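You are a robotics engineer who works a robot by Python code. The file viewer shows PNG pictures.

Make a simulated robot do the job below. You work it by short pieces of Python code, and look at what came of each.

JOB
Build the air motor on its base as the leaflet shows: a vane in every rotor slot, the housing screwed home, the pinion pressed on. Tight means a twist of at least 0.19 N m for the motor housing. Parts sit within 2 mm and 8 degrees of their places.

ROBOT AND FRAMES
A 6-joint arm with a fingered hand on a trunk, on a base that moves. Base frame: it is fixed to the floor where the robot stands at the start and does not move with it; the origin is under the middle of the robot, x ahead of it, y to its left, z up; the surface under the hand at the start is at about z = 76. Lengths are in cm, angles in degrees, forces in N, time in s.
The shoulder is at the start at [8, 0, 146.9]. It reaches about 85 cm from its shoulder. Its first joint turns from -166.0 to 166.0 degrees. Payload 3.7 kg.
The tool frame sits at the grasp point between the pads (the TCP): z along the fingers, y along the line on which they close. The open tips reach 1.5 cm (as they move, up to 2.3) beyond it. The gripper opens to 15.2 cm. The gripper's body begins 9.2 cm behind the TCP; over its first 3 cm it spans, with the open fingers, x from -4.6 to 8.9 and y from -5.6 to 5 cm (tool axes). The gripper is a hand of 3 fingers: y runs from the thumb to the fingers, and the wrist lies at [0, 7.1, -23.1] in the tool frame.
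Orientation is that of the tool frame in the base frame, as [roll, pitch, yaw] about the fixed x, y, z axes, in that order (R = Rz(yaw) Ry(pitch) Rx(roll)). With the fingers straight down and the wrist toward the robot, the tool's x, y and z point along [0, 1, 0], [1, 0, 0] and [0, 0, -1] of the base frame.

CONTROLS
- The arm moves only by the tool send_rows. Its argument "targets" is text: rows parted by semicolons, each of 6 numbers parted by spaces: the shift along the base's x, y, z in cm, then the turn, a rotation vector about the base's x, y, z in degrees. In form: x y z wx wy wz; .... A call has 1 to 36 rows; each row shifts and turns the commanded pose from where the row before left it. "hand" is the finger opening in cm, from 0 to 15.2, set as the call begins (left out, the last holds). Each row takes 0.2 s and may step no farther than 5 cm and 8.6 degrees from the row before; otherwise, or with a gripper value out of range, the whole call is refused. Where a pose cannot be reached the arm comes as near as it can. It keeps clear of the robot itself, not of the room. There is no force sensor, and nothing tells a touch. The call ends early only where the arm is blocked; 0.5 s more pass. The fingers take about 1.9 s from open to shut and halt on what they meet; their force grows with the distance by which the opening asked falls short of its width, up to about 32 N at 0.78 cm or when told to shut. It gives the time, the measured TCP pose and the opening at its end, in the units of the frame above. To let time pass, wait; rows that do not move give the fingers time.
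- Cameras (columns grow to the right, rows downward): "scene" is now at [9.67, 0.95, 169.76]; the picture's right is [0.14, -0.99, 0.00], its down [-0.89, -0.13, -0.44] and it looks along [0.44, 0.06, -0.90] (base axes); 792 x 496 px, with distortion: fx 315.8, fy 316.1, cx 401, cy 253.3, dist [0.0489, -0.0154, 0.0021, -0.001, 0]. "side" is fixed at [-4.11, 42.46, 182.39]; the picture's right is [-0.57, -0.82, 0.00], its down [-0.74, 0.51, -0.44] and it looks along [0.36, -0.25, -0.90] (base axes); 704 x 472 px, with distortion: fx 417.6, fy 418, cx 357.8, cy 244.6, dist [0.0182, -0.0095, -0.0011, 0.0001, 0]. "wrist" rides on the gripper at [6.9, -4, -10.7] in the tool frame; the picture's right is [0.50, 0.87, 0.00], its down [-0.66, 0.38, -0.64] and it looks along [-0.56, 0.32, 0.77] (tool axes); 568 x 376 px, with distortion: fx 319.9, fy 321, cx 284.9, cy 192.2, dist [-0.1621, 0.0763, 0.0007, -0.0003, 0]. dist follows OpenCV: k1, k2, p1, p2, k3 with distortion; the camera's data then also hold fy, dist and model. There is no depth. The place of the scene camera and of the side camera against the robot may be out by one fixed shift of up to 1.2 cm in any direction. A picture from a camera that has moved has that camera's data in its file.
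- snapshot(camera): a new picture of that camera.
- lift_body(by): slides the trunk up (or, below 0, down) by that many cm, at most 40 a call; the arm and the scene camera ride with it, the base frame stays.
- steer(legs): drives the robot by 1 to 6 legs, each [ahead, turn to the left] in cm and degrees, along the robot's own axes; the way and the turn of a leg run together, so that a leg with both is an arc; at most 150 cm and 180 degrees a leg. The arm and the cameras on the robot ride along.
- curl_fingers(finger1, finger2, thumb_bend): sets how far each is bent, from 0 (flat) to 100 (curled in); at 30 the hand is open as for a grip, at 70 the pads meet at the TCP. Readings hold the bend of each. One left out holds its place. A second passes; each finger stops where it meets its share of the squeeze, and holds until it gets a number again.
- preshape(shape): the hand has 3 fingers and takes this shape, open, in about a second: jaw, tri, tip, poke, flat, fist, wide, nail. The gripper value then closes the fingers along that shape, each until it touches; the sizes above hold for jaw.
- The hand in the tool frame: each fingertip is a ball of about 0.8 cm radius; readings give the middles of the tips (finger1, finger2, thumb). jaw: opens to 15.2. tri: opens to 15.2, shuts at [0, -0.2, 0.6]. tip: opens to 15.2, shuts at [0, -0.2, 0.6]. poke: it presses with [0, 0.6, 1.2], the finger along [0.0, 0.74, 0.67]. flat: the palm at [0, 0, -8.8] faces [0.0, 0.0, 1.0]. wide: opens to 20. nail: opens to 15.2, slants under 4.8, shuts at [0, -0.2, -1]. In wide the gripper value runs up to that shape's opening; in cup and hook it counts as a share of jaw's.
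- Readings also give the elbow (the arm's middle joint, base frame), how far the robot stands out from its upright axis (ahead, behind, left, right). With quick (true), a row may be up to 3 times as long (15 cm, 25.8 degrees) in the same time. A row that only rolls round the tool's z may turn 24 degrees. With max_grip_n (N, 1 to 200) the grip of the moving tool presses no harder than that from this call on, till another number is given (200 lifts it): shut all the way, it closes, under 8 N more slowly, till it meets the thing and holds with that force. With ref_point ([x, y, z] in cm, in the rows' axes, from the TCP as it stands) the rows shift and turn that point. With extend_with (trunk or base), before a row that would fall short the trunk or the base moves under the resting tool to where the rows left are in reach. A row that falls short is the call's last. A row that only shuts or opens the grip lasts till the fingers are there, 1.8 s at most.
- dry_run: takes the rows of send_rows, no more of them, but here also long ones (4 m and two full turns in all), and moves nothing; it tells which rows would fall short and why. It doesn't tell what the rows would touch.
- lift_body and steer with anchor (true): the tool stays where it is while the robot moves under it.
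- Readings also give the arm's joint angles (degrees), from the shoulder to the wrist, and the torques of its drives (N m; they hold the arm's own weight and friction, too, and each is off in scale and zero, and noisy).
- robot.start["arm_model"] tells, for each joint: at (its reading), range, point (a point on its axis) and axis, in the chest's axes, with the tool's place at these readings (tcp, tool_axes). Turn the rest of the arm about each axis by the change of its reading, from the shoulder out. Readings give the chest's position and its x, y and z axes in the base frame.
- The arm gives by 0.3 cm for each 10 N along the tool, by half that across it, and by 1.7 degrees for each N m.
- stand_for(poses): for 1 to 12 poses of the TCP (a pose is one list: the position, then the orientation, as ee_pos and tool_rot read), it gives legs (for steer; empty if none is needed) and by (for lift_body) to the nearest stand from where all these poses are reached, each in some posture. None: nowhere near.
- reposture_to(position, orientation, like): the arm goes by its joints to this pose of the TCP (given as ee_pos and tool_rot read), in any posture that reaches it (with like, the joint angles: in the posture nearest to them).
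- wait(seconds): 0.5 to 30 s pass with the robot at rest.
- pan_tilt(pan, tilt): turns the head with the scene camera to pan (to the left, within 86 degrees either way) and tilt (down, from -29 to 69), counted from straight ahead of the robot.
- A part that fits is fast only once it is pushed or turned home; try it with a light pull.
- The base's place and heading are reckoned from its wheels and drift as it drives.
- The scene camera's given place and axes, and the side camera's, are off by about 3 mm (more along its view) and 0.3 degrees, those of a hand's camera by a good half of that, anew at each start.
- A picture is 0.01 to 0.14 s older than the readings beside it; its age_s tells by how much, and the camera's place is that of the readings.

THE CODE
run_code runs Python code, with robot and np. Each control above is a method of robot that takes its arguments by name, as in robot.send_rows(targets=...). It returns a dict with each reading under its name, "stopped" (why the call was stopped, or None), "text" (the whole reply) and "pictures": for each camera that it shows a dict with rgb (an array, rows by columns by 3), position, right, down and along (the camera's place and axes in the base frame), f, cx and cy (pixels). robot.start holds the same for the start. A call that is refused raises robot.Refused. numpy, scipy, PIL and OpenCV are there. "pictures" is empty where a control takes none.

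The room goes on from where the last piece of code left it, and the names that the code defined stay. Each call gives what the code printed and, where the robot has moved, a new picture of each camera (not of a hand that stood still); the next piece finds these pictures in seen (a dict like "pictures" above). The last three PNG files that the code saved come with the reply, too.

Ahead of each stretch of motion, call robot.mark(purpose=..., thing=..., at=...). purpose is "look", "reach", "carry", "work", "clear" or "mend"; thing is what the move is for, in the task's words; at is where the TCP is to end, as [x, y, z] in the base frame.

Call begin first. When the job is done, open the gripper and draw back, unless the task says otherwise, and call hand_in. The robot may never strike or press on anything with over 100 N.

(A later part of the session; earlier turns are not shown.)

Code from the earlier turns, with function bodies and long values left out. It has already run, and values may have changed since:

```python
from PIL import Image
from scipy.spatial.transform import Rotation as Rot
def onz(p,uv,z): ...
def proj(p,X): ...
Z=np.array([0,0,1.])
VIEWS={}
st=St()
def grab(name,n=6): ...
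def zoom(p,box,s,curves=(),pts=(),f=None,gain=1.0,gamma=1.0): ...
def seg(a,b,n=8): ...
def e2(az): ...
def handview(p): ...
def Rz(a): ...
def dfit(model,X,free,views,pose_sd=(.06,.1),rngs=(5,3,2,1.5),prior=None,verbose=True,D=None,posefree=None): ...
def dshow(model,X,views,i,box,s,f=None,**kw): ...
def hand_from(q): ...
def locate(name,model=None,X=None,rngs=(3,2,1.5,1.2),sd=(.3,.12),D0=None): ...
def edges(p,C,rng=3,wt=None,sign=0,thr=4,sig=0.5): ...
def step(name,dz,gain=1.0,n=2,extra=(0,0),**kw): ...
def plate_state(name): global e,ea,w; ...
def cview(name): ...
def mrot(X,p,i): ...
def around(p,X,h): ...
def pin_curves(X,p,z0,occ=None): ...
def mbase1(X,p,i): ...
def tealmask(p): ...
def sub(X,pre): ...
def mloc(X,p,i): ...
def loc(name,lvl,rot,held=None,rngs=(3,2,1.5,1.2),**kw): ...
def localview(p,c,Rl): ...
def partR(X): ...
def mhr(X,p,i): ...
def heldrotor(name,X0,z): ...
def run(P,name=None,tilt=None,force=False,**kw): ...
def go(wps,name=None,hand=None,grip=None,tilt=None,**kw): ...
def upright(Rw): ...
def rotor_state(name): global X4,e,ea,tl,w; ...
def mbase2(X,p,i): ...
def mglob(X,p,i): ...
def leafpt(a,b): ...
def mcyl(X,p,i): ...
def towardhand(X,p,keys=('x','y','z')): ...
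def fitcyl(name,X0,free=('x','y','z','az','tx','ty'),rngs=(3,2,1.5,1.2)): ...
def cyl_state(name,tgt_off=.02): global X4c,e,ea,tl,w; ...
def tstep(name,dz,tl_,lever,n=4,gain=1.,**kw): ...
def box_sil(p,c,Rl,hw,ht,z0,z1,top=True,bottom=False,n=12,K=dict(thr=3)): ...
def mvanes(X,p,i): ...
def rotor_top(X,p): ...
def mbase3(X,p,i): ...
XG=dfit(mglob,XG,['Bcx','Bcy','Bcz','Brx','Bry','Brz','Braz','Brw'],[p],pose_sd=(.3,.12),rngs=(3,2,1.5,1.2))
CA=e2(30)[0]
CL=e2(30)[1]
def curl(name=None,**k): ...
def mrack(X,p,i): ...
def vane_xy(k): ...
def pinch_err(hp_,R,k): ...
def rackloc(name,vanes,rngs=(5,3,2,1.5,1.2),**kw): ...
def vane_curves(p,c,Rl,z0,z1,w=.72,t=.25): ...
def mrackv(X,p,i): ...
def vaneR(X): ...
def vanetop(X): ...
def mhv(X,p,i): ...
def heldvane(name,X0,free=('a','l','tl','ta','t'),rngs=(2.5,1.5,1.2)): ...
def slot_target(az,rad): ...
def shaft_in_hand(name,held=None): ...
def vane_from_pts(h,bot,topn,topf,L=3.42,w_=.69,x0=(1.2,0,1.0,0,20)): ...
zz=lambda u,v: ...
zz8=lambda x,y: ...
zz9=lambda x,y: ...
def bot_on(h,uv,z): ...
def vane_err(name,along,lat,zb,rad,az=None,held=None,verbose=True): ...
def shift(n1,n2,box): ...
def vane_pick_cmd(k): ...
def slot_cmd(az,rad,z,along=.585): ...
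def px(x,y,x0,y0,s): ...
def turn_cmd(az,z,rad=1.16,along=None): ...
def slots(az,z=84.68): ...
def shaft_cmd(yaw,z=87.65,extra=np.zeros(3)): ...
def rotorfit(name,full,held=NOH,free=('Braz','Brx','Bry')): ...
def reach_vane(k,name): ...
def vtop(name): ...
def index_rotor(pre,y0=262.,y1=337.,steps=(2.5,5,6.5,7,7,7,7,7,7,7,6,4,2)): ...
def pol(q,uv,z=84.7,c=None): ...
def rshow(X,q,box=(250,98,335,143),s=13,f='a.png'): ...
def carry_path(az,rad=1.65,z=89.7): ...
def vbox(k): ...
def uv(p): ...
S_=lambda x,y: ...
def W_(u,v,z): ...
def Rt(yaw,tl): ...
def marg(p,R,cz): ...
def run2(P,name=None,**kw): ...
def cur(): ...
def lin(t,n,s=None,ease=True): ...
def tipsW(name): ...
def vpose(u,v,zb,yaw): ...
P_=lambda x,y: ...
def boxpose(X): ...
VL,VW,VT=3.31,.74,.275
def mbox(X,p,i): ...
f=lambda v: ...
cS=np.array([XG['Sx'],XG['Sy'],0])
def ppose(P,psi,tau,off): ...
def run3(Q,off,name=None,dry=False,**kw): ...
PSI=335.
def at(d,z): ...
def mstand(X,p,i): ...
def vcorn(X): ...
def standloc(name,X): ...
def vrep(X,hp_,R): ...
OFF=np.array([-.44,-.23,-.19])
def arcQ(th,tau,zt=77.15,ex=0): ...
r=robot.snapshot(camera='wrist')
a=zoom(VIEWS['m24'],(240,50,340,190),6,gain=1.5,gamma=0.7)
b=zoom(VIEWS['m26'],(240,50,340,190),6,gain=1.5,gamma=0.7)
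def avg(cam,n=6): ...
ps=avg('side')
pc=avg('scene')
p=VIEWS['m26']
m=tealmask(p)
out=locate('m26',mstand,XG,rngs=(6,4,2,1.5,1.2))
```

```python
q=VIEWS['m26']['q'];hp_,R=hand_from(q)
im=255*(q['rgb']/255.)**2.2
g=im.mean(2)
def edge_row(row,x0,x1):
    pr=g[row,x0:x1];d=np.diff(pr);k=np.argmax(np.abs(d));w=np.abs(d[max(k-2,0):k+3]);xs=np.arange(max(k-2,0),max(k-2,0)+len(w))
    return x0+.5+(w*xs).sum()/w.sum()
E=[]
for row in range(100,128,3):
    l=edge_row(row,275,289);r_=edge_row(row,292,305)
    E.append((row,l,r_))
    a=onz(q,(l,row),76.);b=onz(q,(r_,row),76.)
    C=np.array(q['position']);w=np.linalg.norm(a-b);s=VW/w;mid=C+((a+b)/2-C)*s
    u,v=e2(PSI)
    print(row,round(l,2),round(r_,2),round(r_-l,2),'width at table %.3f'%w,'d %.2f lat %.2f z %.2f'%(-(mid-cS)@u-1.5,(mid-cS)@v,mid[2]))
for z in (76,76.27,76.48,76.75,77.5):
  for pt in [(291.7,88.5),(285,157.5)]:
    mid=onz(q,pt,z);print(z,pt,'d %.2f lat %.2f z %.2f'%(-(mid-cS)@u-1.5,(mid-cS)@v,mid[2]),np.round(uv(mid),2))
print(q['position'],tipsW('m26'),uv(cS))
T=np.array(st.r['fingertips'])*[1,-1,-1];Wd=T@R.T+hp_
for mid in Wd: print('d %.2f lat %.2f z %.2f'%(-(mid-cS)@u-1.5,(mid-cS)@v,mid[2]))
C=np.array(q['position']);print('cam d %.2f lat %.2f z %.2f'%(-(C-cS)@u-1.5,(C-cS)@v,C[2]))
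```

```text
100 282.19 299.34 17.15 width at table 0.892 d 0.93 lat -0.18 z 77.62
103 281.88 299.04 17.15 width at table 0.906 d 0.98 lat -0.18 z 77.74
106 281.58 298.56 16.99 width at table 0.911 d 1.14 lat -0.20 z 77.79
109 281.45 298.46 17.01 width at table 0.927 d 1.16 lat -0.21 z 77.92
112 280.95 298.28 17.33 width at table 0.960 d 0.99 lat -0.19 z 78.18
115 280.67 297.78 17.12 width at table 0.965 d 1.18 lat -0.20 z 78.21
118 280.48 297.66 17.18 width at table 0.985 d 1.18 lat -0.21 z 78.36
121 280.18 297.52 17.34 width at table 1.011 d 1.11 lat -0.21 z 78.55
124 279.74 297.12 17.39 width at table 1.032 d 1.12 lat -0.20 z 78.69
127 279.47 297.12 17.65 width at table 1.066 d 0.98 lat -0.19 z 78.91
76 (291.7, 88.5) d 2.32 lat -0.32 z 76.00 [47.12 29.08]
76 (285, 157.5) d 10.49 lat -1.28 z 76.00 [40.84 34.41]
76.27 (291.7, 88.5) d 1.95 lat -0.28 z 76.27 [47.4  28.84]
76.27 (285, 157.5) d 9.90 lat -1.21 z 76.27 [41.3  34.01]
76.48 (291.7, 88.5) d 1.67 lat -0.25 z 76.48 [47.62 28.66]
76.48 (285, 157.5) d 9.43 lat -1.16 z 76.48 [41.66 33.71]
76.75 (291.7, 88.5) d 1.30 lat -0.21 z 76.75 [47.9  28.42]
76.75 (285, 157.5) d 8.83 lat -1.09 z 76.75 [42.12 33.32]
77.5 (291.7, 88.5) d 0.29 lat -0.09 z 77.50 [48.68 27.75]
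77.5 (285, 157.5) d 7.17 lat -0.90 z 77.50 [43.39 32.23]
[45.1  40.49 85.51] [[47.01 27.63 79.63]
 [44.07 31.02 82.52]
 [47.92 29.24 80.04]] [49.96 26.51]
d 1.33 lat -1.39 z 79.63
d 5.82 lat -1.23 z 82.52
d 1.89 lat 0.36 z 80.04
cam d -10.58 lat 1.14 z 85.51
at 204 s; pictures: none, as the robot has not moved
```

```python
r=robot.wait(seconds=0.5);st.r=r;print(r['text'])
p=grab('m27',16)
a=zoom(p,(265,75,315,165),12,gain=2.2,gamma=0.75)
b=zoom(p,(265,75,315,165),12,gain=1.0,gamma=1.0)
Image.fromarray(np.hstack([a,b])).save('/tmp/a.png')
print(np.abs(p['rgb'].astype(float)-VIEWS['m26']['rgb'])[80:170,270:310].mean())
```

```text
clock: 204.4
ee_pos: [33.5, 44.37, 80.74]
tool_rot: [167.8, 30.2, -47.9]
gripper_width: 0.29
shape: fingers
bend: [69.0, 50.0, 69.0]
fingertips: [[0.91, 0.57, 0.63], [-3.84, 2.3, 0.6], [0.0, -0.98, 0.59]]
joint angles: [-90.4, 15.2, 0.0, 76.8, 5.2, -52.1, -136.8]
joint torques: [-0.08, 8.76, -0.52, 3.14, 0.17, 0.85, 0.03]
elbow: [35.1, 8.08, 104.16]
trunk travel left (down, up): [-72.0, 12.0]
robot x, y, heading: [24.69, -2.33, -10.8]
stands out: [26.8, 26.8, 52.4, 30.4]
chest position: [24.9, -2.31, 136.13]
chest axes: [[0.9816, -0.1911, 0.0], [0.1911, 0.9816, -0.0001], [0.0, 0.0001, 1.0]]
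head pan, tilt: [8.1, 63.9]
0.5938888888888889
at 204 s; pictures: scene, wrist, side, a.png
```

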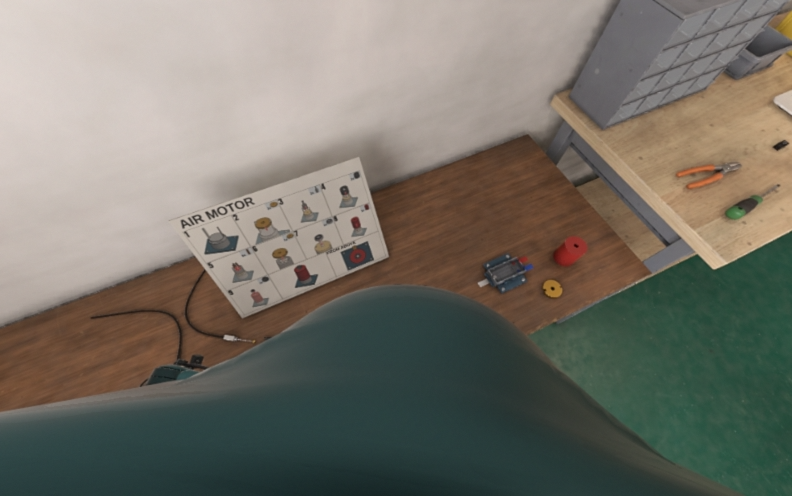

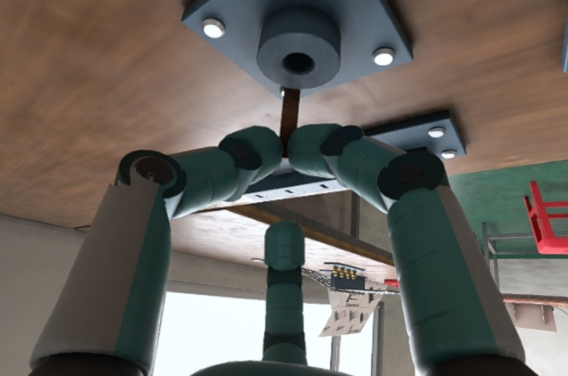

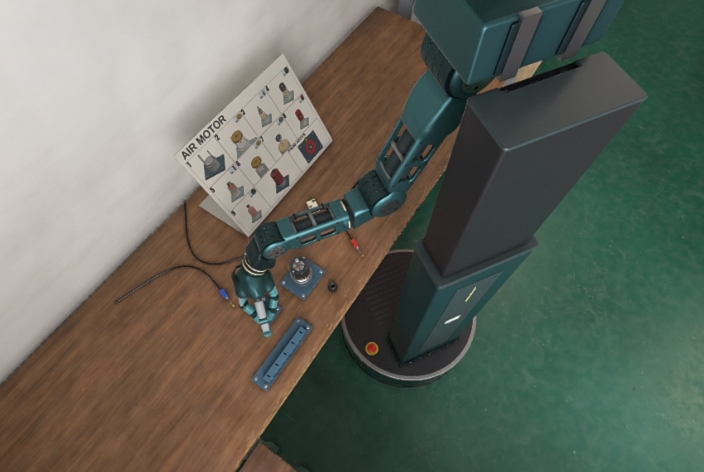

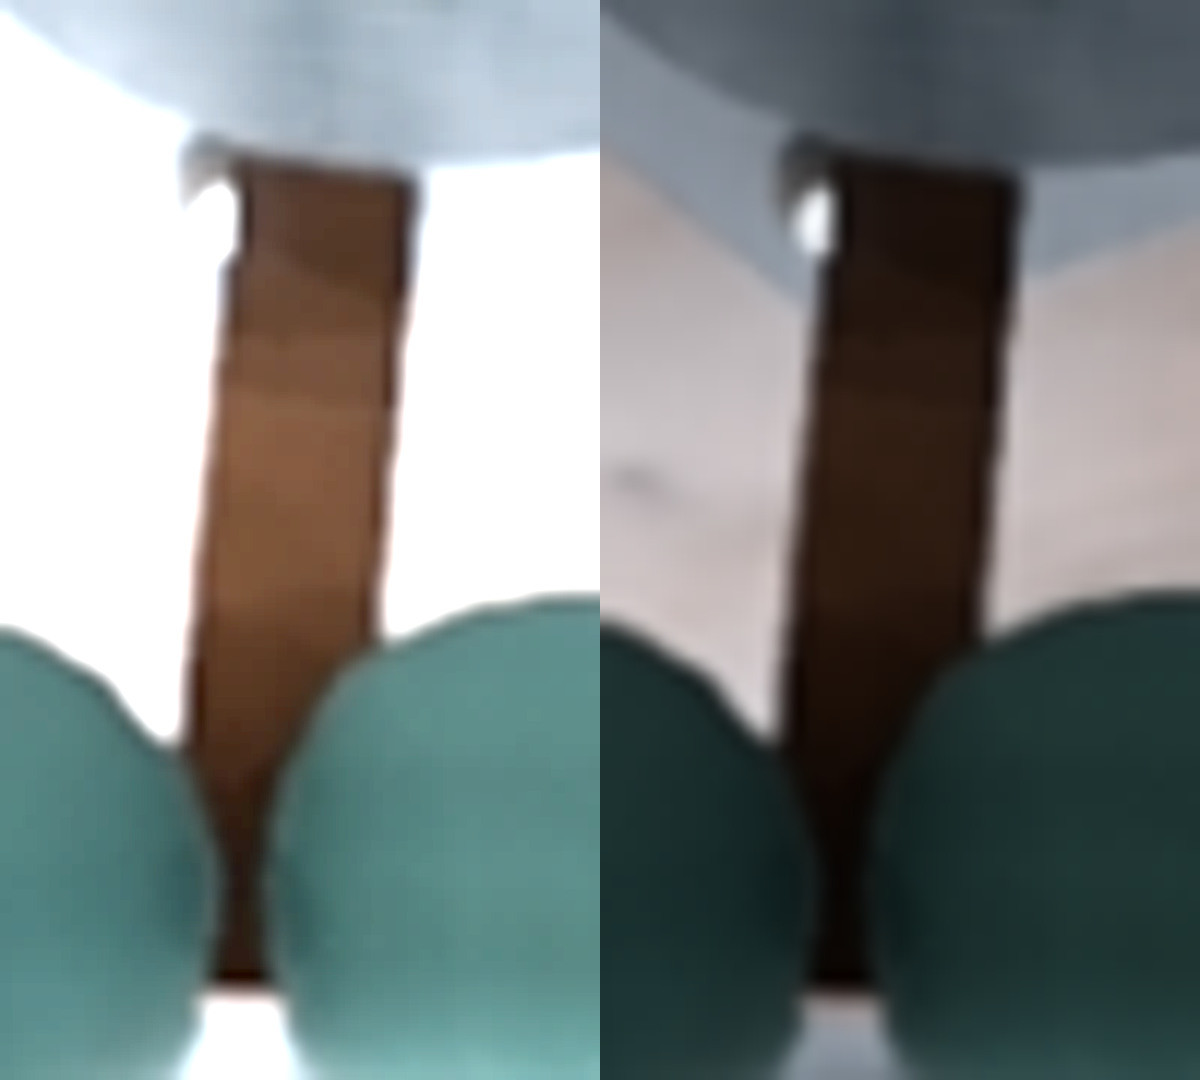

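```python
for k in VIEWS:
    if k.startswith('m') and 'r' in VIEWS[k]:
        r=VIEWS[k]['r'];T=np.array(r['fingertips']);print(k,r['bend'],r['gripper_width'],T[0],T[2],'dist %.2f'%np.linalg.norm(T[0]-T[2]),np.round(r['joint_torques'],2) if 'joint_torques' in r else list(r.keys()))
def widths(name,rows,xl,xr):
    q=VIEWS[name];h=handview(q);g=(255*(q['rgb']/255.)**2.2).mean(2)
    def er(row,x0,x1):
        pr=g[row,x0:x1];d=np.diff(pr);k=np.argmax(np.abs(d));w=np.abs(d[max(k-2,0):k+3]);xs=np.arange(max(k-2,0),max(k-2,0)+len(w));return x0+.5+(w*xs).sum()/w.sum()
    for row in rows:
        l=er(row,*xl(row));r_=er(row,*xr(row));a=onz(h,(l,row),0);b=onz(h,(r_,row),0);C=np.array(h['position']);s=VW/np.linalg.norm(a-b);m=C+((a+b)/2-C)*s
        print(name,row,'%.2f'%(r_-l),'a %.2f l %.2f z %.2f'%(m@CA,m@CL,m[2]))
widths('m24',range(98,128,4),lambda r:(int(283-(r-92)*.19)-5,int(283-(r-92)*.19)+5),lambda r:(int(301-(r-94)*.19)-5,int(301-(r-94)*.19)+5))
widths('m27',range(100,128,4),lambda r:(275,289),lambda r:(292,305))
```

```text
fingertips', 'joint angles', 'joint torques', 'elbow', 'trunk travel left (down, up)', 'robot x, y, heading', 'stands out', 'chest position', 'chest axes', 'head pan, tilt']
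m8 [60.0, 50.0, 60.0] 3.24 [2.53 1.43 0.69] [-0.03 -2.63  0.6 ] dist 4.80 ['stopped', 'text', 'clock', 'ee_pos', 'tool_rot', 'gripper_width', 'shape', 'bend', 'fingertips', 'joint angles', 'joint torques', 'elbow', "joints allow a turn about the tool's z of", 'trunk travel left (down, up)', 'robot x, y, heading', 'stands out', 'chest position', 'chest axes', 'head pan, tilt']
m9 [60.0, 50.0, 60.0] 3.24 [2.53 1.43 0.69] [-0.03 -2.63  0.6 ] dist 4.80 ['stopped', 'text', 'clock', 'ee_pos', 'tool_rot', 'gripper_width', 'shape', 'bend', 'fingertips', 'joint angles', 'joint torques', 'elbow', "joints allow a turn about the tool's z of", 'trunk travel left (down, up)', 'robot x, y, heading', 'stands out', 'chest position', 'chest axes', 'head pan, tilt']
m10 [66.0, 50.0, 65.0] 1.42 [1.37 0.8  0.62] [ 0.   -1.71  0.6 ] dist 2.86 ['stopped', 'text', 'clock', 'ee_pos', 'tool_rot', 'gripper_width', 'shape', 'bend', 'fingertips', 'joint angles', 'joint torques', 'elbow', 'trunk travel left (down, up)', 'robot x, y, heading', 'stands out', 'chest position', 'chest axes', 'head pan, tilt']
m11 [60.0, 50.0, 60.0] 3.23 [2.29 1.21 0.61] [-0.05 -2.78  0.58] dist 4.63 ['stopped', 'text', 'clock', 'ee_pos', 'tool_rot', 'gripper_width', 'shape', 'bend', 'fingertips', 'joint angles', 'joint torques', 'elbow', 'trunk travel left (down, up)', 'robot x, y, heading', 'stands out', 'chest position', 'chest axes', 'head pan, tilt']
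m12 [60.0, 50.0, 60.0] 3.23 [2.25 1.32 0.54] [-0.05 -2.78  0.58] dist 4.70 ['stopped', 'text', 'clock', 'ee_pos', 'tool_rot', 'gripper_width', 'shape', 'bend', 'fingertips', 'joint angles', 'joint torques', 'elbow', "joints allow a turn about the tool's z of", 'trunk travel left (down, up)', 'robot x, y, heading', 'stands out', 'chest position', 'chest axes', 'head pan, tilt']
m13 [60.0, 50.0, 60.0] 3.23 [2.25 1.32 0.54] [-0.05 -2.78  0.58] dist 4.70 ['stopped', 'text', 'clock', 'ee_pos', 'tool_rot', 'gripper_width', 'shape', 'bend', 'fingertips', 'joint angles', 'joint torques', 'elbow', "joints allow a turn about the tool's z of", 'trunk travel left (down, up)', 'robot x, y, heading', 'stands out', 'chest position', 'chest axes', 'head pan, tilt']
m14 [63.0, 50.0, 65.0] 2.09 [1.84 1.03 0.66] [-0.02 -2.02  0.69] dist 3.57 ['stopped', 'text', 'clock', 'ee_pos', 'tool_rot', 'gripper_width', 'shape', 'bend', 'fingertips', 'joint angles', 'joint torques', 'elbow', 'trunk travel left (down, up)', 'robot x, y, heading', 'stands out', 'chest position', 'chest axes', 'head pan, tilt']
m15 [63.0, 50.0, 64.0] 2.11 [1.84 1.03 0.66] [-0.02 -2.02  0.69] dist 3.57 ['stopped', 'text', 'clock', 'ee_pos', 'tool_rot', 'gripper_width', 'shape', 'bend', 'fingertips', 'joint angles', 'joint torques', 'elbow', "joints allow a turn about the tool's z of", 'trunk travel left (down, up)', 'robot x, y, heading', 'stands out', 'chest position', 'chest axes', 'head pan, tilt']
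m16 [63.0, 50.0, 64.0] 2.11 [1.84 1.03 0.66] [-0.02 -2.02  0.69] dist 3.57 ['stopped', 'text', 'clock', 'ee_pos', 'tool_rot', 'gripper_width', 'shape', 'bend', 'fingertips', 'joint angles', 'joint torques', 'elbow', "joints allow a turn about the tool's z of", 'trunk travel left (down, up)', 'robot x, y, heading', 'stands out', 'chest position', 'chest axes', 'head pan, tilt']
m17 [63.0, 50.0, 64.0] 2.11 [1.84 1.03 0.66] [-0.02 -2.02  0.69] dist 3.57 ['stopped', 'text', 'clock', 'ee_pos', 'tool_rot', 'gripper_width', 'shape', 'bend', 'fingertips', 'joint angles', 'joint torques', 'elbow', "joints allow a turn about the tool's z of", 'trunk travel left (down, up)', 'robot x, y, heading', 'stands out', 'chest position', 'chest axes', 'head pan, tilt']
m18 [60.0, 50.0, 60.0] 3.13 [2.35 1.34 0.7 ] [ 0.02 -2.71  0.57] dist 4.67 ['stopped', 'text', 'clock', 'ee_pos', 'tool_rot', 'gripper_width', 'shape', 'bend', 'fingertips', 'joint angles', 'joint torques', 'elbow', 'trunk travel left (down, up)', 'robot x, y, heading', 'stands out', 'chest position', 'chest axes', 'head pan, tilt']
m19 [65.0, 50.0, 66.0] 1.39 [1.39 0.86 0.63] [ 0.04 -1.62  0.72] dist 2.83 ['stopped', 'text', 'clock', 'ee_pos', 'tool_rot', 'gripper_width', 'shape', 'bend', 'fingertips', 'joint angles', 'joint torques', 'elbow', 'trunk travel left (down, up)', 'robot x, y, heading', 'stands out', 'chest position', 'chest axes', 'head pan, tilt']
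m20 [66.0, 50.0, 66.0] 1.18 [1.37 0.78 0.6 ] [ 0.03 -1.56  0.63] dist 2.70 ['stopped', 'text', 'clock', 'ee_pos', 'tool_rot', 'gripper_width', 'shape', 'bend', 'fingertips', 'joint angles', 'joint torques', 'elbow', "joints allow a turn about the tool's z of", 'trunk travel left (down, up)', 'robot x, y, heading', 'stands out', 'chest position', 'chest axes', 'head pan, tilt']
m21 [66.0, 50.0, 65.0] 1.28 [1.41 0.83 0.55] [ 0.02 -1.59  0.56] dist 2.79 ['stopped', 'text', 'clock', 'ee_pos', 'tool_rot', 'gripper_width', 'shape', 'bend', 'fingertips', 'joint angles', 'joint torques', 'elbow', "joints allow a turn about the tool's z of", 'trunk travel left (down, up)', 'robot x, y, heading', 'stands out', 'chest position', 'chest axes', 'head pan, tilt']
m22 [69.0, 50.0, 67.0] 0.57 [0.9  0.55 0.72] [ 0.04 -1.39  0.58] dist 2.13 ['stopped', 'text', 'clock', 'ee_pos', 'tool_rot', 'gripper_width', 'shape', 'bend', 'fingertips', 'joint angles', 'joint torques', 'elbow', 'trunk travel left (down, up)', 'robot x, y, heading', 'stands out', 'chest position', 'chest axes', 'head pan, tilt']
m23 [69.0, 50.0, 66.0] 0.6 [0.78 0.54 0.64] [ 0.04 -1.39  0.58] dist 2.07 ['stopped', 'text', 'clock', 'ee_pos', 'tool_rot', 'gripper_width', 'shape', 'bend', 'fingertips', 'joint angles', 'joint torques', 'elbow', "joints allow a turn about the tool's z of", 'trunk travel left (down, up)', 'robot x, y, heading', 'stands out', 'chest position', 'chest axes', 'head pan, tilt']
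m24 [69.0, 50.0, 66.0] 0.6 [0.78 0.54 0.64] [ 0.04 -1.39  0.58] dist 2.07 ['stopped', 'text', 'clock', 'ee_pos', 'tool_rot', 'gripper_width', 'shape', 'bend', 'fingertips', 'joint angles', 'joint torques', 'elbow', "joints allow a turn about the tool's z of", 'trunk travel left (down, up)', 'robot x, y, heading', 'stands out', 'chest position', 'chest axes', 'head pan, tilt']
m25 [67.0, 50.0, 70.0] 0.3 [1.24 0.66 0.65] [ 0.   -0.76  0.59] dist 1.89 ['stopped', 'text', 'clock', 'ee_pos', 'tool_rot', 'gripper_width', 'shape', 'bend', 'fingertips', 'joint angles', 'joint torques', 'elbow', "joints allow a turn about the tool's z of", 'trunk travel left (down, up)', 'robot x, y, heading', 'stands out', 'chest position', 'chest axes', 'head pan, tilt']
m26 [67.0, 50.0, 70.0] 0.3 [1.24 0.66 0.65] [ 0.   -0.76  0.59] dist 1.89 ['stopped', 'text', 'clock', 'ee_pos', 'tool_rot', 'gripper_width', 'shape', 'bend', 'fingertips', 'joint angles', 'joint torques', 'elbow', "joints allow a turn about the tool's z of", 'trunk travel left (down, up)', 'robot x, y, heading', 'stands out', 'chest position', 'chest axes', 'head pan, tilt']
m27 [69.0, 50.0, 69.0] 0.29 [0.91 0.57 0.63] [ 0.   -0.98  0.59] dist 1.80 ['stopped', 'text', 'clock', 'ee_pos', 'tool_rot', 'gripper_width', 'shape', 'bend', 'fingertips', 'joint angles', 'joint torques', 'elbow', 'trunk travel left (down, up)', 'robot x, y, heading', 'stands out', 'chest position', 'chest axes', 'head pan, tilt']
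m24 98 21.22 a 3.44 l -0.21 z 0.18
m24 102 21.04 a 3.29 l -0.18 z 0.17
m24 106 20.84 a 3.12 l -0.15 z 0.14
m24 110 20.25 a 2.86 l -0.12 z -0.08
m24 114 20.20 a 2.73 l -0.10 z -0.02
m24 118 20.20 a 2.61 l -0.06 z 0.06
m24 122 19.98 a 2.43 l -0.03 z 0.03
m24 126 19.98 a 2.31 l 0.00 z 0.12
m27 100 17.18 a 2.30 l -0.25 z -2.25
m27 104 16.75 a 2.01 l -0.24 z -2.49
m27 108 16.94 a 1.93 l -0.22 z -2.24
m27 112 17.31 a 1.92 l -0.20 z -1.86
m27 116 17.10 a 1.70 l -0.19 z -1.92
m27 120 17.35 a 1.66 l -0.17 z -1.63
m27 124 17.35 a 1.52 l -0.15 z -1.53
at 204 s; pictures: none, as the robot has not moved
```

```python
print({k:round(float(v),3) for k,v in XG.items() if k[0]=='S'})
p=VIEWS['m27'];m=tealmask(p);m[85:160,278:302]=True;p['mask']=m
hp_,R=locate('m27',mstand,XG,rngs=(6,4,2,1.5,1.2));q=p['q']
u,v=e2(PSI)
dl=lambda w:np.array([-(w-cS)@u-1.5,(w-cS)@v,w[2]]).round(2)
T=np.array(st.r['fingertips'])*[1,-1,-1];Wd=T@R.T+hp_
print([dl(w) for w in Wd])
def wid2(name,L0,L1,R0,R1,n=10):
    h=handview(VIEWS[name]);C=np.array(h['position']);out=[]
    A=seg(onz(h,L0,0),onz(h,L1,0),n);B=seg(onz(h,R0,0),onz(h,R1,0),n)
    ea_,_,ga=edges(h,A,2,thr=2);eb,_,gb=edges(h,B,2,thr=2)
    la=np.polyfit(ea_[:,1],ea_[:,0],1);lb=np.polyfit(eb[:,1],eb[:,0],1)
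    for row in (L0[1],L1[1]):
        a=onz(h,(np.polyval(la,row),row),0);b=onz(h,(np.polyval(lb,row),row),0);s=VW/np.linalg.norm(a-b);mm=C+((a+b)/2-C)*s
        print(name,row,'%.2f'%(np.polyval(lb,row)-np.polyval(la,row)),'a %.2f l %.2f z %.2f'%(mm@CA,mm@CL,mm[2]),dl(hp_+R@mm))
wid2('m24',(281.5,98),(276.3,126),(301,98),(295,126))
wid2('m27',(282.3,101),(279.8,126),(299,101),(297,126))
def ballc(c,r=.8):
    C=np.array(q['position']);n=(c-C)/np.linalg.norm(c-C);a=np.cross(n,Z);a/=np.linalg.norm(a);b=np.cross(n,a);t=np.linspace(0,2*np.pi,40);return c+r*(np.cos(t)[:,None]*a+np.sin(t)[:,None]*b)
zoom(q,(240,60,340,180),8,[ballc(Wd[0]),ballc(Wd[2])]+[C for C,_ in mstand(XG,q,0)],f='/tmp/a.png',gain=1.6,gamma=.75)
```

```text
{'Sx': 36.394, 'Sy': 43.294, 'Sa': 3.192, 'Sb': 3.17}
n 104 med 0.172 
 D [[-0.055, 0.113, -0.043, -0.017, -0.037, 0.088]]
 hand [33.266, 44.366, 80.677] [-12.18  30.17 -47.79] minus cmd [-0.433, -0.205, -0.063] dyaw -3.39
[array([ 1.56, -1.19, 79.79]), array([ 5.82, -1.23, 82.52]), array([ 1.83,  0.57, 80.  ])]
m24 98 21.11 a 3.42 l -0.20 z 0.12 [-1.15  0.07 78.96]
m24 126 19.75 a 2.25 l -0.00 z -0.00 [-0.08  0.06 79.49]
m27 101 16.99 a 2.20 l -0.25 z -2.38 [ 1.19 -0.21 77.49]
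m27 126 17.42 a 1.48 l -0.14 z -1.44 [ 1.31 -0.23 78.67]
at 204 s; pictures: a.png
```

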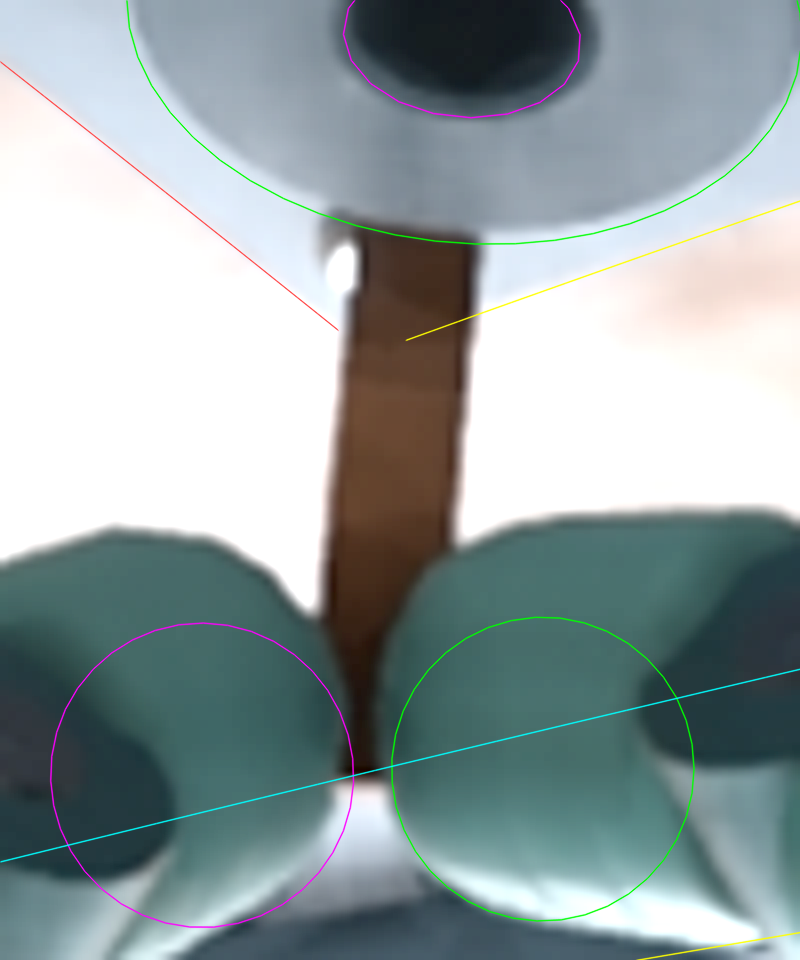

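```python
im=p['rgb']
for row in range(84,162,2):
    c=int(round(291.5-(row-88)*.098));print(row,c,im[row,c-1:c+2].tolist(), im[row,c+14].tolist())
for pt in [(213.3,28.2),(383.5,57.3)]:
    w=onz(q,pt,76.75);print(uv(w)-uv(cS))
for s in (2.4,2.5):
    w=W_(uv(cS)[0]-s,uv(cS)[1]+s,76.75);print(dl(w),proj(q,w[None]))
print('rack side colour',im[122:132,400].tolist())
```

```text
84 292 [[64, 72, 78], [63, 71, 78], [66, 73, 81]] [82, 90, 98]
86 292 [[62, 69, 75], [61, 68, 75], [64, 71, 77]] [83, 91, 100]
88 292 [[45, 44, 46], [51, 51, 52], [54, 54, 56]] [101, 110, 120]
90 291 [[26, 16, 12], [26, 16, 12], [26, 16, 12]] [134, 144, 155]
92 291 [[28, 17, 12], [28, 17, 12], [28, 17, 12]] [134, 145, 156]
94 291 [[28, 17, 12], [28, 17, 11], [27, 16, 10]] [135, 145, 156]
96 291 [[27, 16, 10], [27, 16, 10], [26, 16, 10]] [151, 155, 162]
98 291 [[34, 21, 14], [33, 20, 14], [30, 18, 11]] [172, 166, 168]
100 290 [[36, 22, 15], [35, 21, 14], [35, 21, 14]] [174, 166, 166]
102 290 [[37, 23, 14], [38, 23, 15], [38, 22, 14]] [180, 172, 172]
104 290 [[43, 27, 18], [43, 27, 18], [43, 27, 18]] [186, 177, 178]
106 290 [[42, 26, 17], [43, 26, 17], [43, 26, 18]] [188, 179, 180]
108 290 [[48, 30, 20], [48, 30, 20], [46, 28, 18]] [191, 181, 182]
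110 289 [[50, 30, 19], [50, 30, 19], [50, 30, 20]] [195, 185, 185]
112 289 [[49, 30, 19], [49, 30, 19], [49, 30, 19]] [196, 186, 186]
114 289 [[50, 30, 19], [50, 30, 19], [50, 30, 19]] [198, 188, 188]
116 289 [[47, 29, 18], [48, 30, 18], [48, 29, 18]] [200, 189, 189]
118 289 [[45, 26, 16], [45, 27, 16], [46, 27, 17]] [196, 184, 184]
120 288 [[46, 27, 16], [45, 27, 16], [44, 26, 16]] [194, 183, 183]
122 288 [[45, 27, 16], [44, 27, 16], [44, 26, 16]] [192, 181, 179]
124 288 [[42, 25, 15], [41, 24, 14], [40, 23, 14]] [184, 176, 175]
126 288 [[37, 21, 12], [36, 21, 12], [36, 20, 11]] [69, 75, 74]
128 288 [[32, 18, 10], [31, 17, 9], [30, 16, 9]] [31, 50, 49]
130 287 [[30, 16, 9], [29, 16, 9], [28, 15, 8]] [31, 52, 51]
132 287 [[28, 16, 8], [28, 15, 8], [26, 14, 7]] [31, 53, 52]
134 287 [[26, 14, 7], [25, 13, 7], [23, 12, 6]] [30, 53, 51]
136 287 [[23, 12, 7], [22, 12, 6], [19, 12, 7]] [31, 53, 51]
138 287 [[19, 10, 6], [16, 9, 5], [15, 13, 9]] [29, 51, 49]
140 286 [[16, 7, 3], [13, 6, 3], [12, 9, 6]] [27, 49, 47]
142 286 [[13, 7, 3], [11, 7, 4], [14, 14, 12]] [27, 49, 47]
144 286 [[12, 6, 3], [10, 8, 5], [16, 19, 17]] [28, 50, 48]
146 286 [[10, 6, 4], [10, 9, 7], [14, 19, 18]] [28, 51, 49]
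148 286 [[10, 6, 4], [12, 13, 11], [19, 25, 23]] [28, 51, 49]
150 285 [[10, 7, 5], [10, 7, 4], [12, 12, 10]] [27, 49, 47]
152 285 [[11, 7, 5], [11, 7, 4], [11, 10, 8]] [27, 48, 47]
154 285 [[12, 6, 4], [12, 6, 4], [12, 10, 8]] [27, 49, 47]
156 285 [[10, 3, 1], [10, 3, 0], [9, 5, 3]] [29, 52, 50]
158 285 [[114, 104, 104], [112, 103, 103], [112, 104, 103]] [31, 55, 54]
160 284 [[144, 148, 154], [147, 149, 156], [150, 150, 157]] [34, 59, 58]
[2.33 2.16]
[-2.22 -2.34]
[ 1.89 -0.12 76.75] [[287.55  95.62]]
[ 2.03 -0.12 76.75] [[287.16  97.35]]
rack side colour [[12, 15, 17], [13, 18, 20], [15, 19, 21], [16, 20, 23], [16, 21, 24], [16, 22, 26], [27, 36, 43], [63, 76, 86], [100, 116, 129], [109, 126, 141]]
at 204 s; pictures: none, as the robot has not moved
```

```python
robot.mark(purpose='mend',thing='vane 5',at=[float(x) for x in st.p+u*.5+Z*.1])
Q0=st.Q.copy()
Q=[Q0+np.r_[u*.55*s+Z*.11*s,0,0] for s in (.1,.3,.55,.8,.95,1)]
r=run3(Q,OFF,'m28')
a=zoom(VIEWS['m27'],(250,60,330,180),7,gain=1.6,gamma=.75);b=zoom(VIEWS['m28'],(250,60,330,180),7,gain=1.6,gamma=.75)
Image.fromarray(np.hstack([a,b])).save('/tmp/a.png')
```

```text
rows 6 min margin 33.6 at 5
max step 0.14 0.0
t 205.6 stop None ee [33.81, 44.23, 80.83] [167.8, 30.2, -47.9] w 0.29 | cmd [34.2  44.34 80.85] 315.6
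  q [-89.6, 15.0, 0.0, 77.2, 5.8, -52.5, -137.8] tq [-0.13, 8.78, -0.46, 3.18, 0.18, 0.89, 0.02] tips [[0.91, 0.57, 0.63], [-3.84, 2.3, 0.6], [0.0, -0.98, 0.59]] bend [69.0, 50.0, 69.0] chest [24.9, -2.31, 136.13] [24.69, -2.33, -10.8]
at 206 s; pictures: scene, wrist, side, a.png
```

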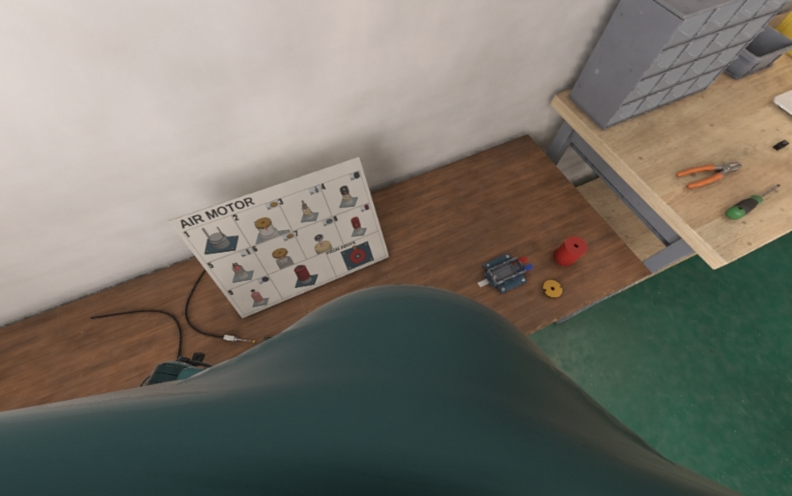

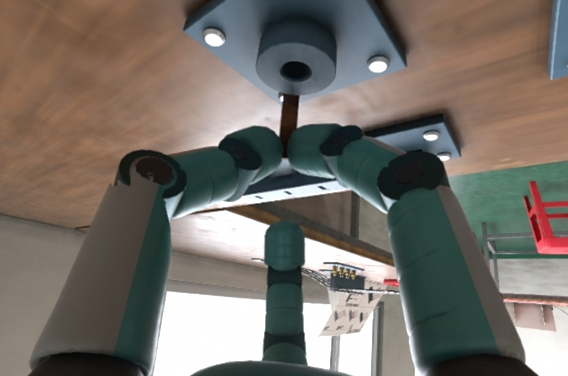

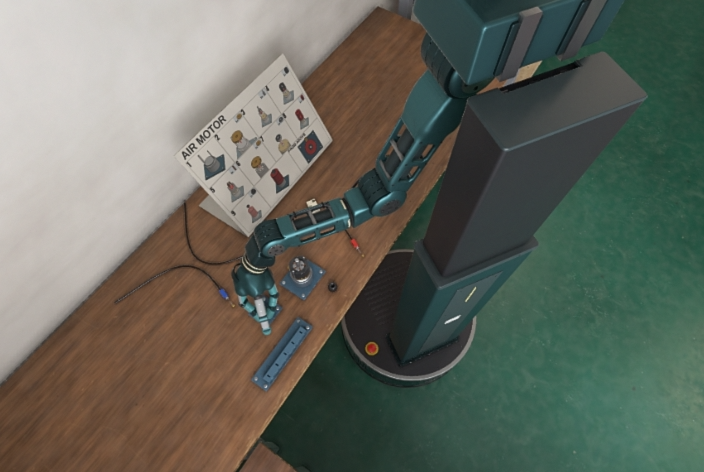

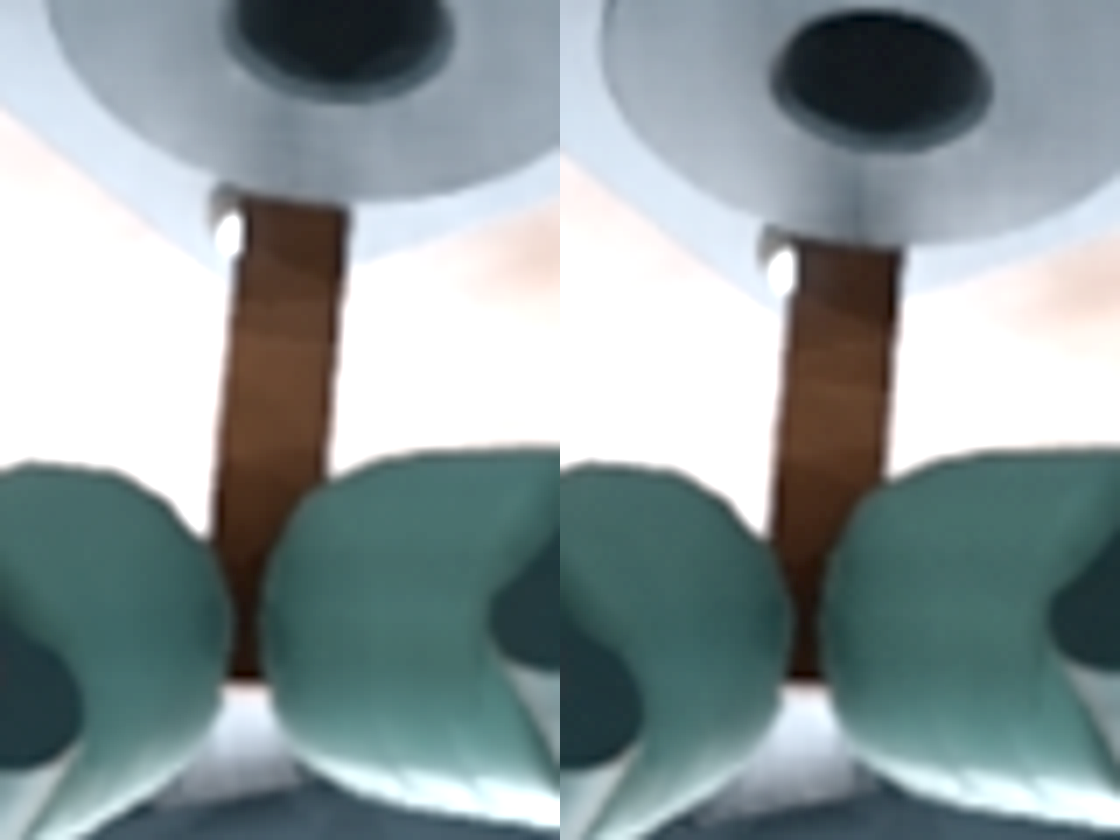

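```python
grab('m28',16)
p=VIEWS['m28'];m=tealmask(p);m[90:160,278:302]=True;p['mask']=m
hp_,R=locate('m28',mstand,XG,rngs=(6,4,2,1.5,1.2));q=p['q']
T=np.array(st.r['fingertips'])*[1,-1,-1];Wd=T@R.T+hp_
print([dl(w) for w in Wd])
def prof(name,rows):
    g=(255*(VIEWS[name]['rgb']/255.)**2.2).mean(2);o=[]
    def er(row,x0,x1):
        pr=g[row,x0:x1];d=np.diff(pr);k=np.argmax(np.abs(d));w=np.abs(d[max(k-1,0):k+2]);xs=np.arange(max(k-1,0),max(k-1,0)+len(w));return x0+.5+(w*xs).sum()/w.sum()
    return np.array([[row,er(row,275,289),er(row,292,305)] for row in rows])
for n in ('m27','m28'):
    A=prof(n,range(105,125));la=np.polyfit(A[:,0]-115,A[:,1],1);lb=np.polyfit(A[:,0]-115,A[:,2],1);print(n,la,lb,lb-la)
    print(VIEWS[n]['rgb'][154:162,285,0])
d=VIEWS['m28']['rgb'].astype(float)-VIEWS['m27']['rgb']
Image.fromarray(np.clip(128+4*d,0,255).astype(np.uint8)).crop((250,80,330,180)).resize((640,800),Image.BICUBIC).save('/tmp/a.png')
```

```text
n 111 med 0.143 
 D [[-0.057, 0.086, 0.004, 0.041, -0.097, 0.149]]
 hand [33.72, 44.144, 80.728] [-12.19  30.24 -47.8 ] minus cmd [-0.477, -0.195, -0.122] dyaw -3.40
[array([ 1.06, -1.2 , 79.84]), array([ 5.31, -1.24, 82.58]), array([ 1.32,  0.56, 80.05])]
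m27 [ -0.11 280.69] [ -0.08 297.86] [ 0.03 17.16]
[ 12  12  10  47 112 151 150 145]
m28 [ -0.09 280.41] [ -0.07 297.59] [ 0.02 17.18]
[ 12  12   9  41 100 139 153 152]
at 206 s; pictures: a.png
```

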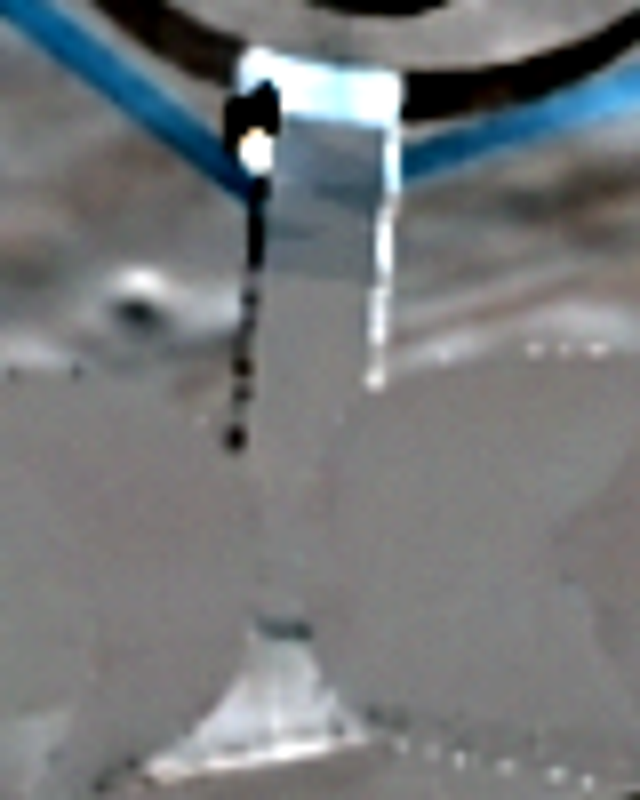

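```python
def prof2(name,rows,side):
    g=(255*(VIEWS[name]['rgb']/255.)**2.2).mean(2);o=[]
    for row in rows:
        c=(280.6-(row-115)*.1) if side==0 else (297.7-(row-115)*.08);k=int(round(c));pr=g[row,k-3:k+4]
        lo,hi=(np.median(g[row,k+3:k+6]),np.median(g[row,k-6:k-3])) if side==0 else (np.median(g[row,k-6:k-3]),np.median(g[row,k+3:k+6]))
        f=((pr-lo)/(hi-lo)).sum()
        o.append(k-3.5+f if side==0 else k+3.5-f)
    return np.array(o)
import matplotlib;matplotlib.use('Agg');import matplotlib.pyplot as plt
fig,ax=plt.subplots(1,2,figsize=(12,5))
for n in('m27','m28'):
    rl=np.arange(100,134);rr=np.arange(92,124)
    ax[0].plot(rl,prof2(n,rl,0),'.-',label=n);ax[1].plot(rr,prof2(n,rr,1),'.-')
ax[0].legend();ax[0].grid();ax[1].grid();fig.savefig('/tmp/a.png')
```

```text
Traceback (most recent call last):
  File "code175", line 9, in <module>
    import matplotlib;matplotlib.use('Agg');import matplotlib.pyplot as plt
    ^^^^^^^^^^^^^^^^^
ModuleNotFoundError: No module named 'matplotlib'
at 206 s; pictures: none, as the robot has not moved
```

```python
rl=np.arange(102,134);rr=np.arange(96,124)
for side,rows in((0,rl),(1,rr)):
    a=prof2('m27',rows,side);b=prof2('m28',rows,side)
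    print(np.round(a,2));print(np.round(b-a,2));print(np.polyfit(rows-115,a,1).tolist(),np.polyfit(rows-115,b-a,1).tolist())
```

```text
[282.07 281.98 281.9  281.75 281.68 281.6  281.58 281.46 281.28 281.15 281.1  280.96 280.86 280.72 280.62 280.53 280.32 280.24 280.2  280.1  280.12 280.1
 280.01 280.05 279.82 279.56 279.4  279.32 279.63 284.62 309.13 417.4 ]
[ -0.13  -0.93  -0.9   -0.56  -0.39  -0.44  -0.51  -0.41  -0.43  -0.33  -0.32  -0.24  -0.13  -0.13  -0.22  -0.31  -0.14  -0.18  -0.36  -0.42  -0.43  -0.3
  -0.26  -0.44  -0.3    0.05  -0.02  -0.13  -0.1   -0.26  -2.92 -18.08]
[0.8752893647480603, 283.78847763330026] [-0.10293962725086153, -0.7004427032680203]
[299.48 299.69 299.45 299.19 299.11 299.1  298.98 298.79 298.52 298.46 298.44 298.31 298.24 298.18 298.14 298.14 298.09 297.9  297.73 297.71 297.69 297.54
 297.52 297.48 297.41 297.36 297.18 296.98]
[-0.35 -0.64 -0.61 -0.63 -0.61 -0.4  -0.38 -0.64 -0.55 -0.4  -0.39 -0.16 -0.17 -0.31 -0.48 -0.55 -0.5  -0.37 -0.28 -0.27 -0.41 -0.25 -0.17 -0.24 -0.29 -0.4
 -0.24  0.02]
[-0.09029051121955806, 297.7470492067976] [0.0133048833382783, -0.3085869570044035]
at 206 s; pictures: none, as the robot has not moved
```

```python
Q0=st.Q.copy()
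Q=[Q0+np.r_[Z*.9*s,0,0] for s in (.06,.22,.48,.76,.94,1)]
r=run3(Q,OFF);grab('m29',12)
a=zoom(VIEWS['m28'],(250,60,330,180),7,gain=1.6,gamma=.75);b=zoom(VIEWS['m29'],(250,60,330,180),7,gain=1.6,gamma=.75)
Image.fromarray(np.hstack([a,b])).save('/tmp/a.png')
```

```text
rows 6 min margin 33.6 at 0
max step 0.25 0.0
t 207.1 stop None ee [33.92, 44.1, 81.58] [167.8, 30.2, -47.9] w 0.29 | cmd [34.2  44.34 81.75] 315.6
  q [-89.6, 14.7, 0.0, 79.5, 5.6, -54.5, -137.5] tq [-0.15, 8.73, -0.48, 3.31, 0.18, 0.75, 0.05] tips [[0.91, 0.57, 0.63], [-3.84, 2.3, 0.6], [0.0, -0.98, 0.59]] bend [69.0, 50.0, 69.0] chest [24.9, -2.3, 136.13] [24.69, -2.33, -10.8]
at 207 s; pictures: scene, wrist, side, a.png
```

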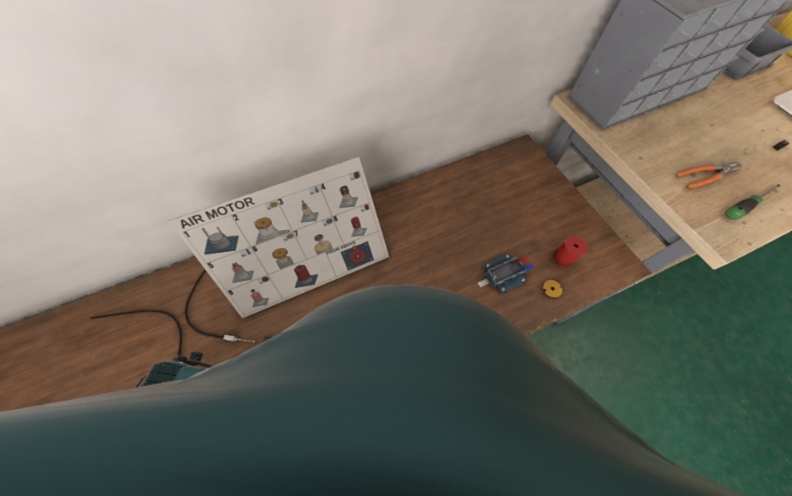

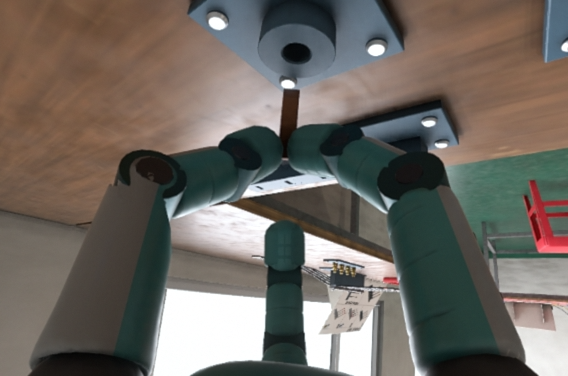

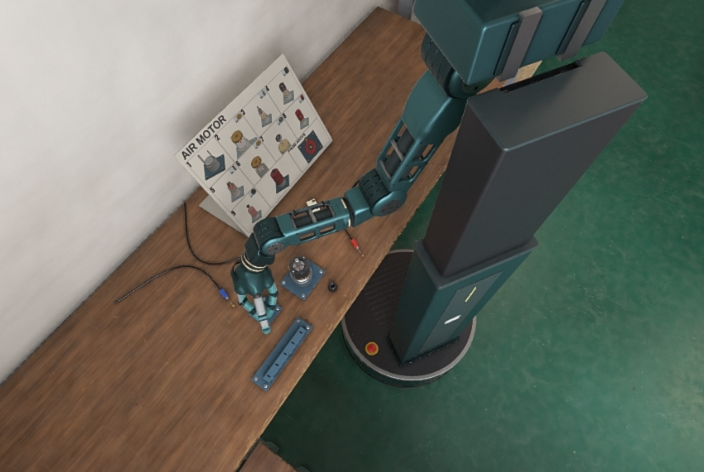

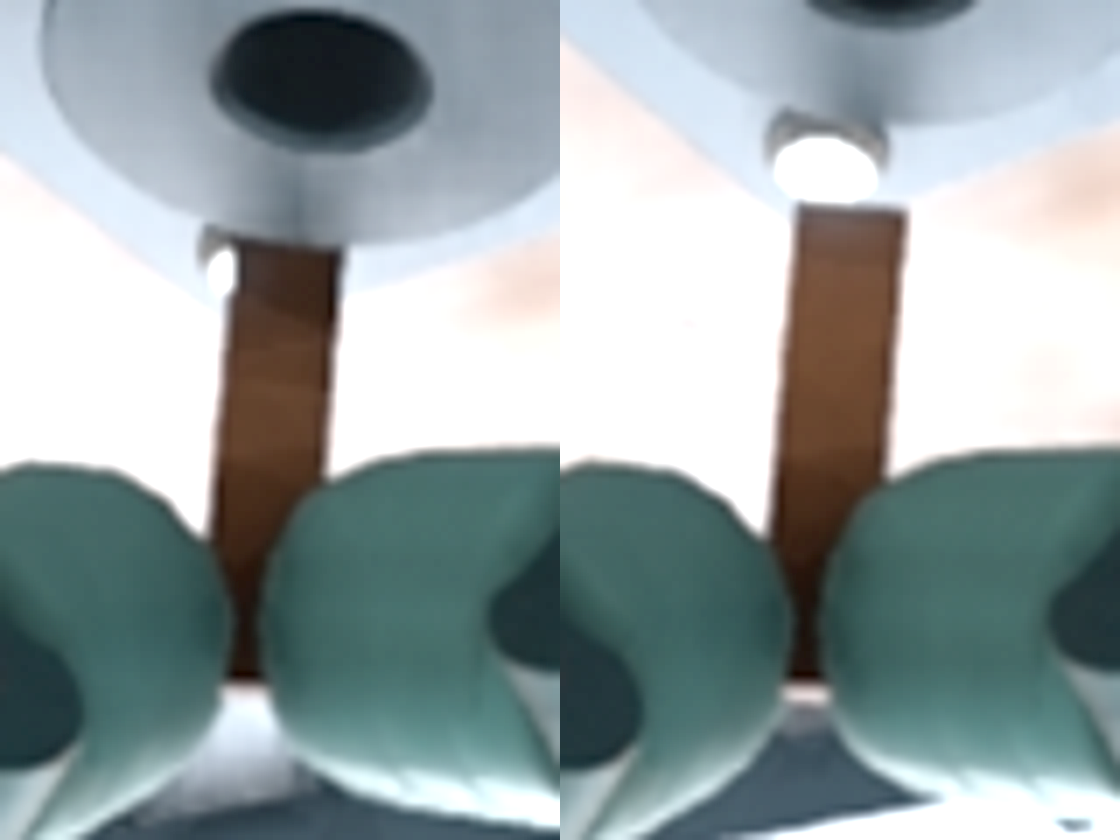

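```python
p=VIEWS['m29'];m=tealmask(p);m[88:160,278:302]=True;p['mask']=m
hp_,R=locate('m29',mstand,XG,rngs=(6,4,2,1.5,1.2));q=p['q']
T=np.array(st.r['fingertips'])*[1,-1,-1];Wd=T@R.T+hp_
print([dl(w) for w in Wd])
def mhang(X,p,i):
    c=at(X['d'],X['z'])+e2(PSI)[1]*X['l'];Rl=Rz(PSI+X['tw'])@Rot.from_euler('yx',[-X['ln'],X['sl']],degrees=True).as_matrix()
    t=VT/2;w=VW/2;K=dict(thr=2.5,nomask=True)
    ex=[(seg([t,s*w,.12],[t,s*w,1.55],14),K) for s in(1,-1)]+[(seg([t,-w*.7,0],[t,w*.7,0],7),K),(seg([-t,-.05,VL],[-t,.05,VL],3),dict(K,w=1.5))]
    return [(C@Rl.T+c,k) for C,k in ex]
a_=onz(q,(291.5,89.3),77.5);print(dl(a_))
for pri in (None,lambda Y:Y['ln']/.3):
    XH=dict(d=dl(a_)[0]+.14,z=77.5,l=dl(a_)[1],tw=5,ln=0,sl=0)
    XH=dfit(mhang,XH,['d','z','l','ln','sl','tw'],[q],pose_sd=None,rngs=(4,3,2,1.5),prior=(lambda Y:[(Y['tw']-5)/5]+([pri(Y)] if pri else [])))
dshow(mhang,XH,[q],0,(260,70,320,170),8,f='/tmp/a.png',gain=1.5,gamma=.75)
for y in list(range(200,420,10)):
    print(y,round(marg(np.array([*cS[:2],80.]),Rz(y)@np.diag([1.,-1,-1]),136.15),1),end=' | ')
```

```text
n 106 med 0.175 
 D [[0.103, 0.027, -0.082, -0.003, -0.024, 0.05]]
 hand [33.739, 44.099, 81.621] [-12.2   30.19 -47.75] minus cmd [-0.458, -0.24, -0.129] dyaw -3.35
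[array([ 1.02, -1.24, 80.74]), array([ 5.27, -1.28, 83.47]), array([ 1.29,  0.53, 80.94])]
[ 1.09 -0.28 77.5 ]
n 38 med 0.097 d=0.901(0.126) z=77.679(0.098) l=-0.249(0.020) ln=-0.237(1.817) sl=0.660(0.590) tw=5.688(3.547)
n 38 med 0.088 d=0.916(0.054) z=77.667(0.032) l=-0.251(0.015) ln=-0.005(0.296) sl=0.666(0.594) tw=5.728(3.553)
200 -99 | 210 -99 | 220 -99 | 230 -99 | 240 1 | 250 8 | 260 16 | 270 24 | 280 31 | 290 36 | 300 41 | 310 47 | 320 39 | 330 27 | 340 14 | 350 0 | 360 -1 | 370 12 | 380 25 | 390 38 | 400 47 | 410 42 |
at 207 s; pictures: a.png
```

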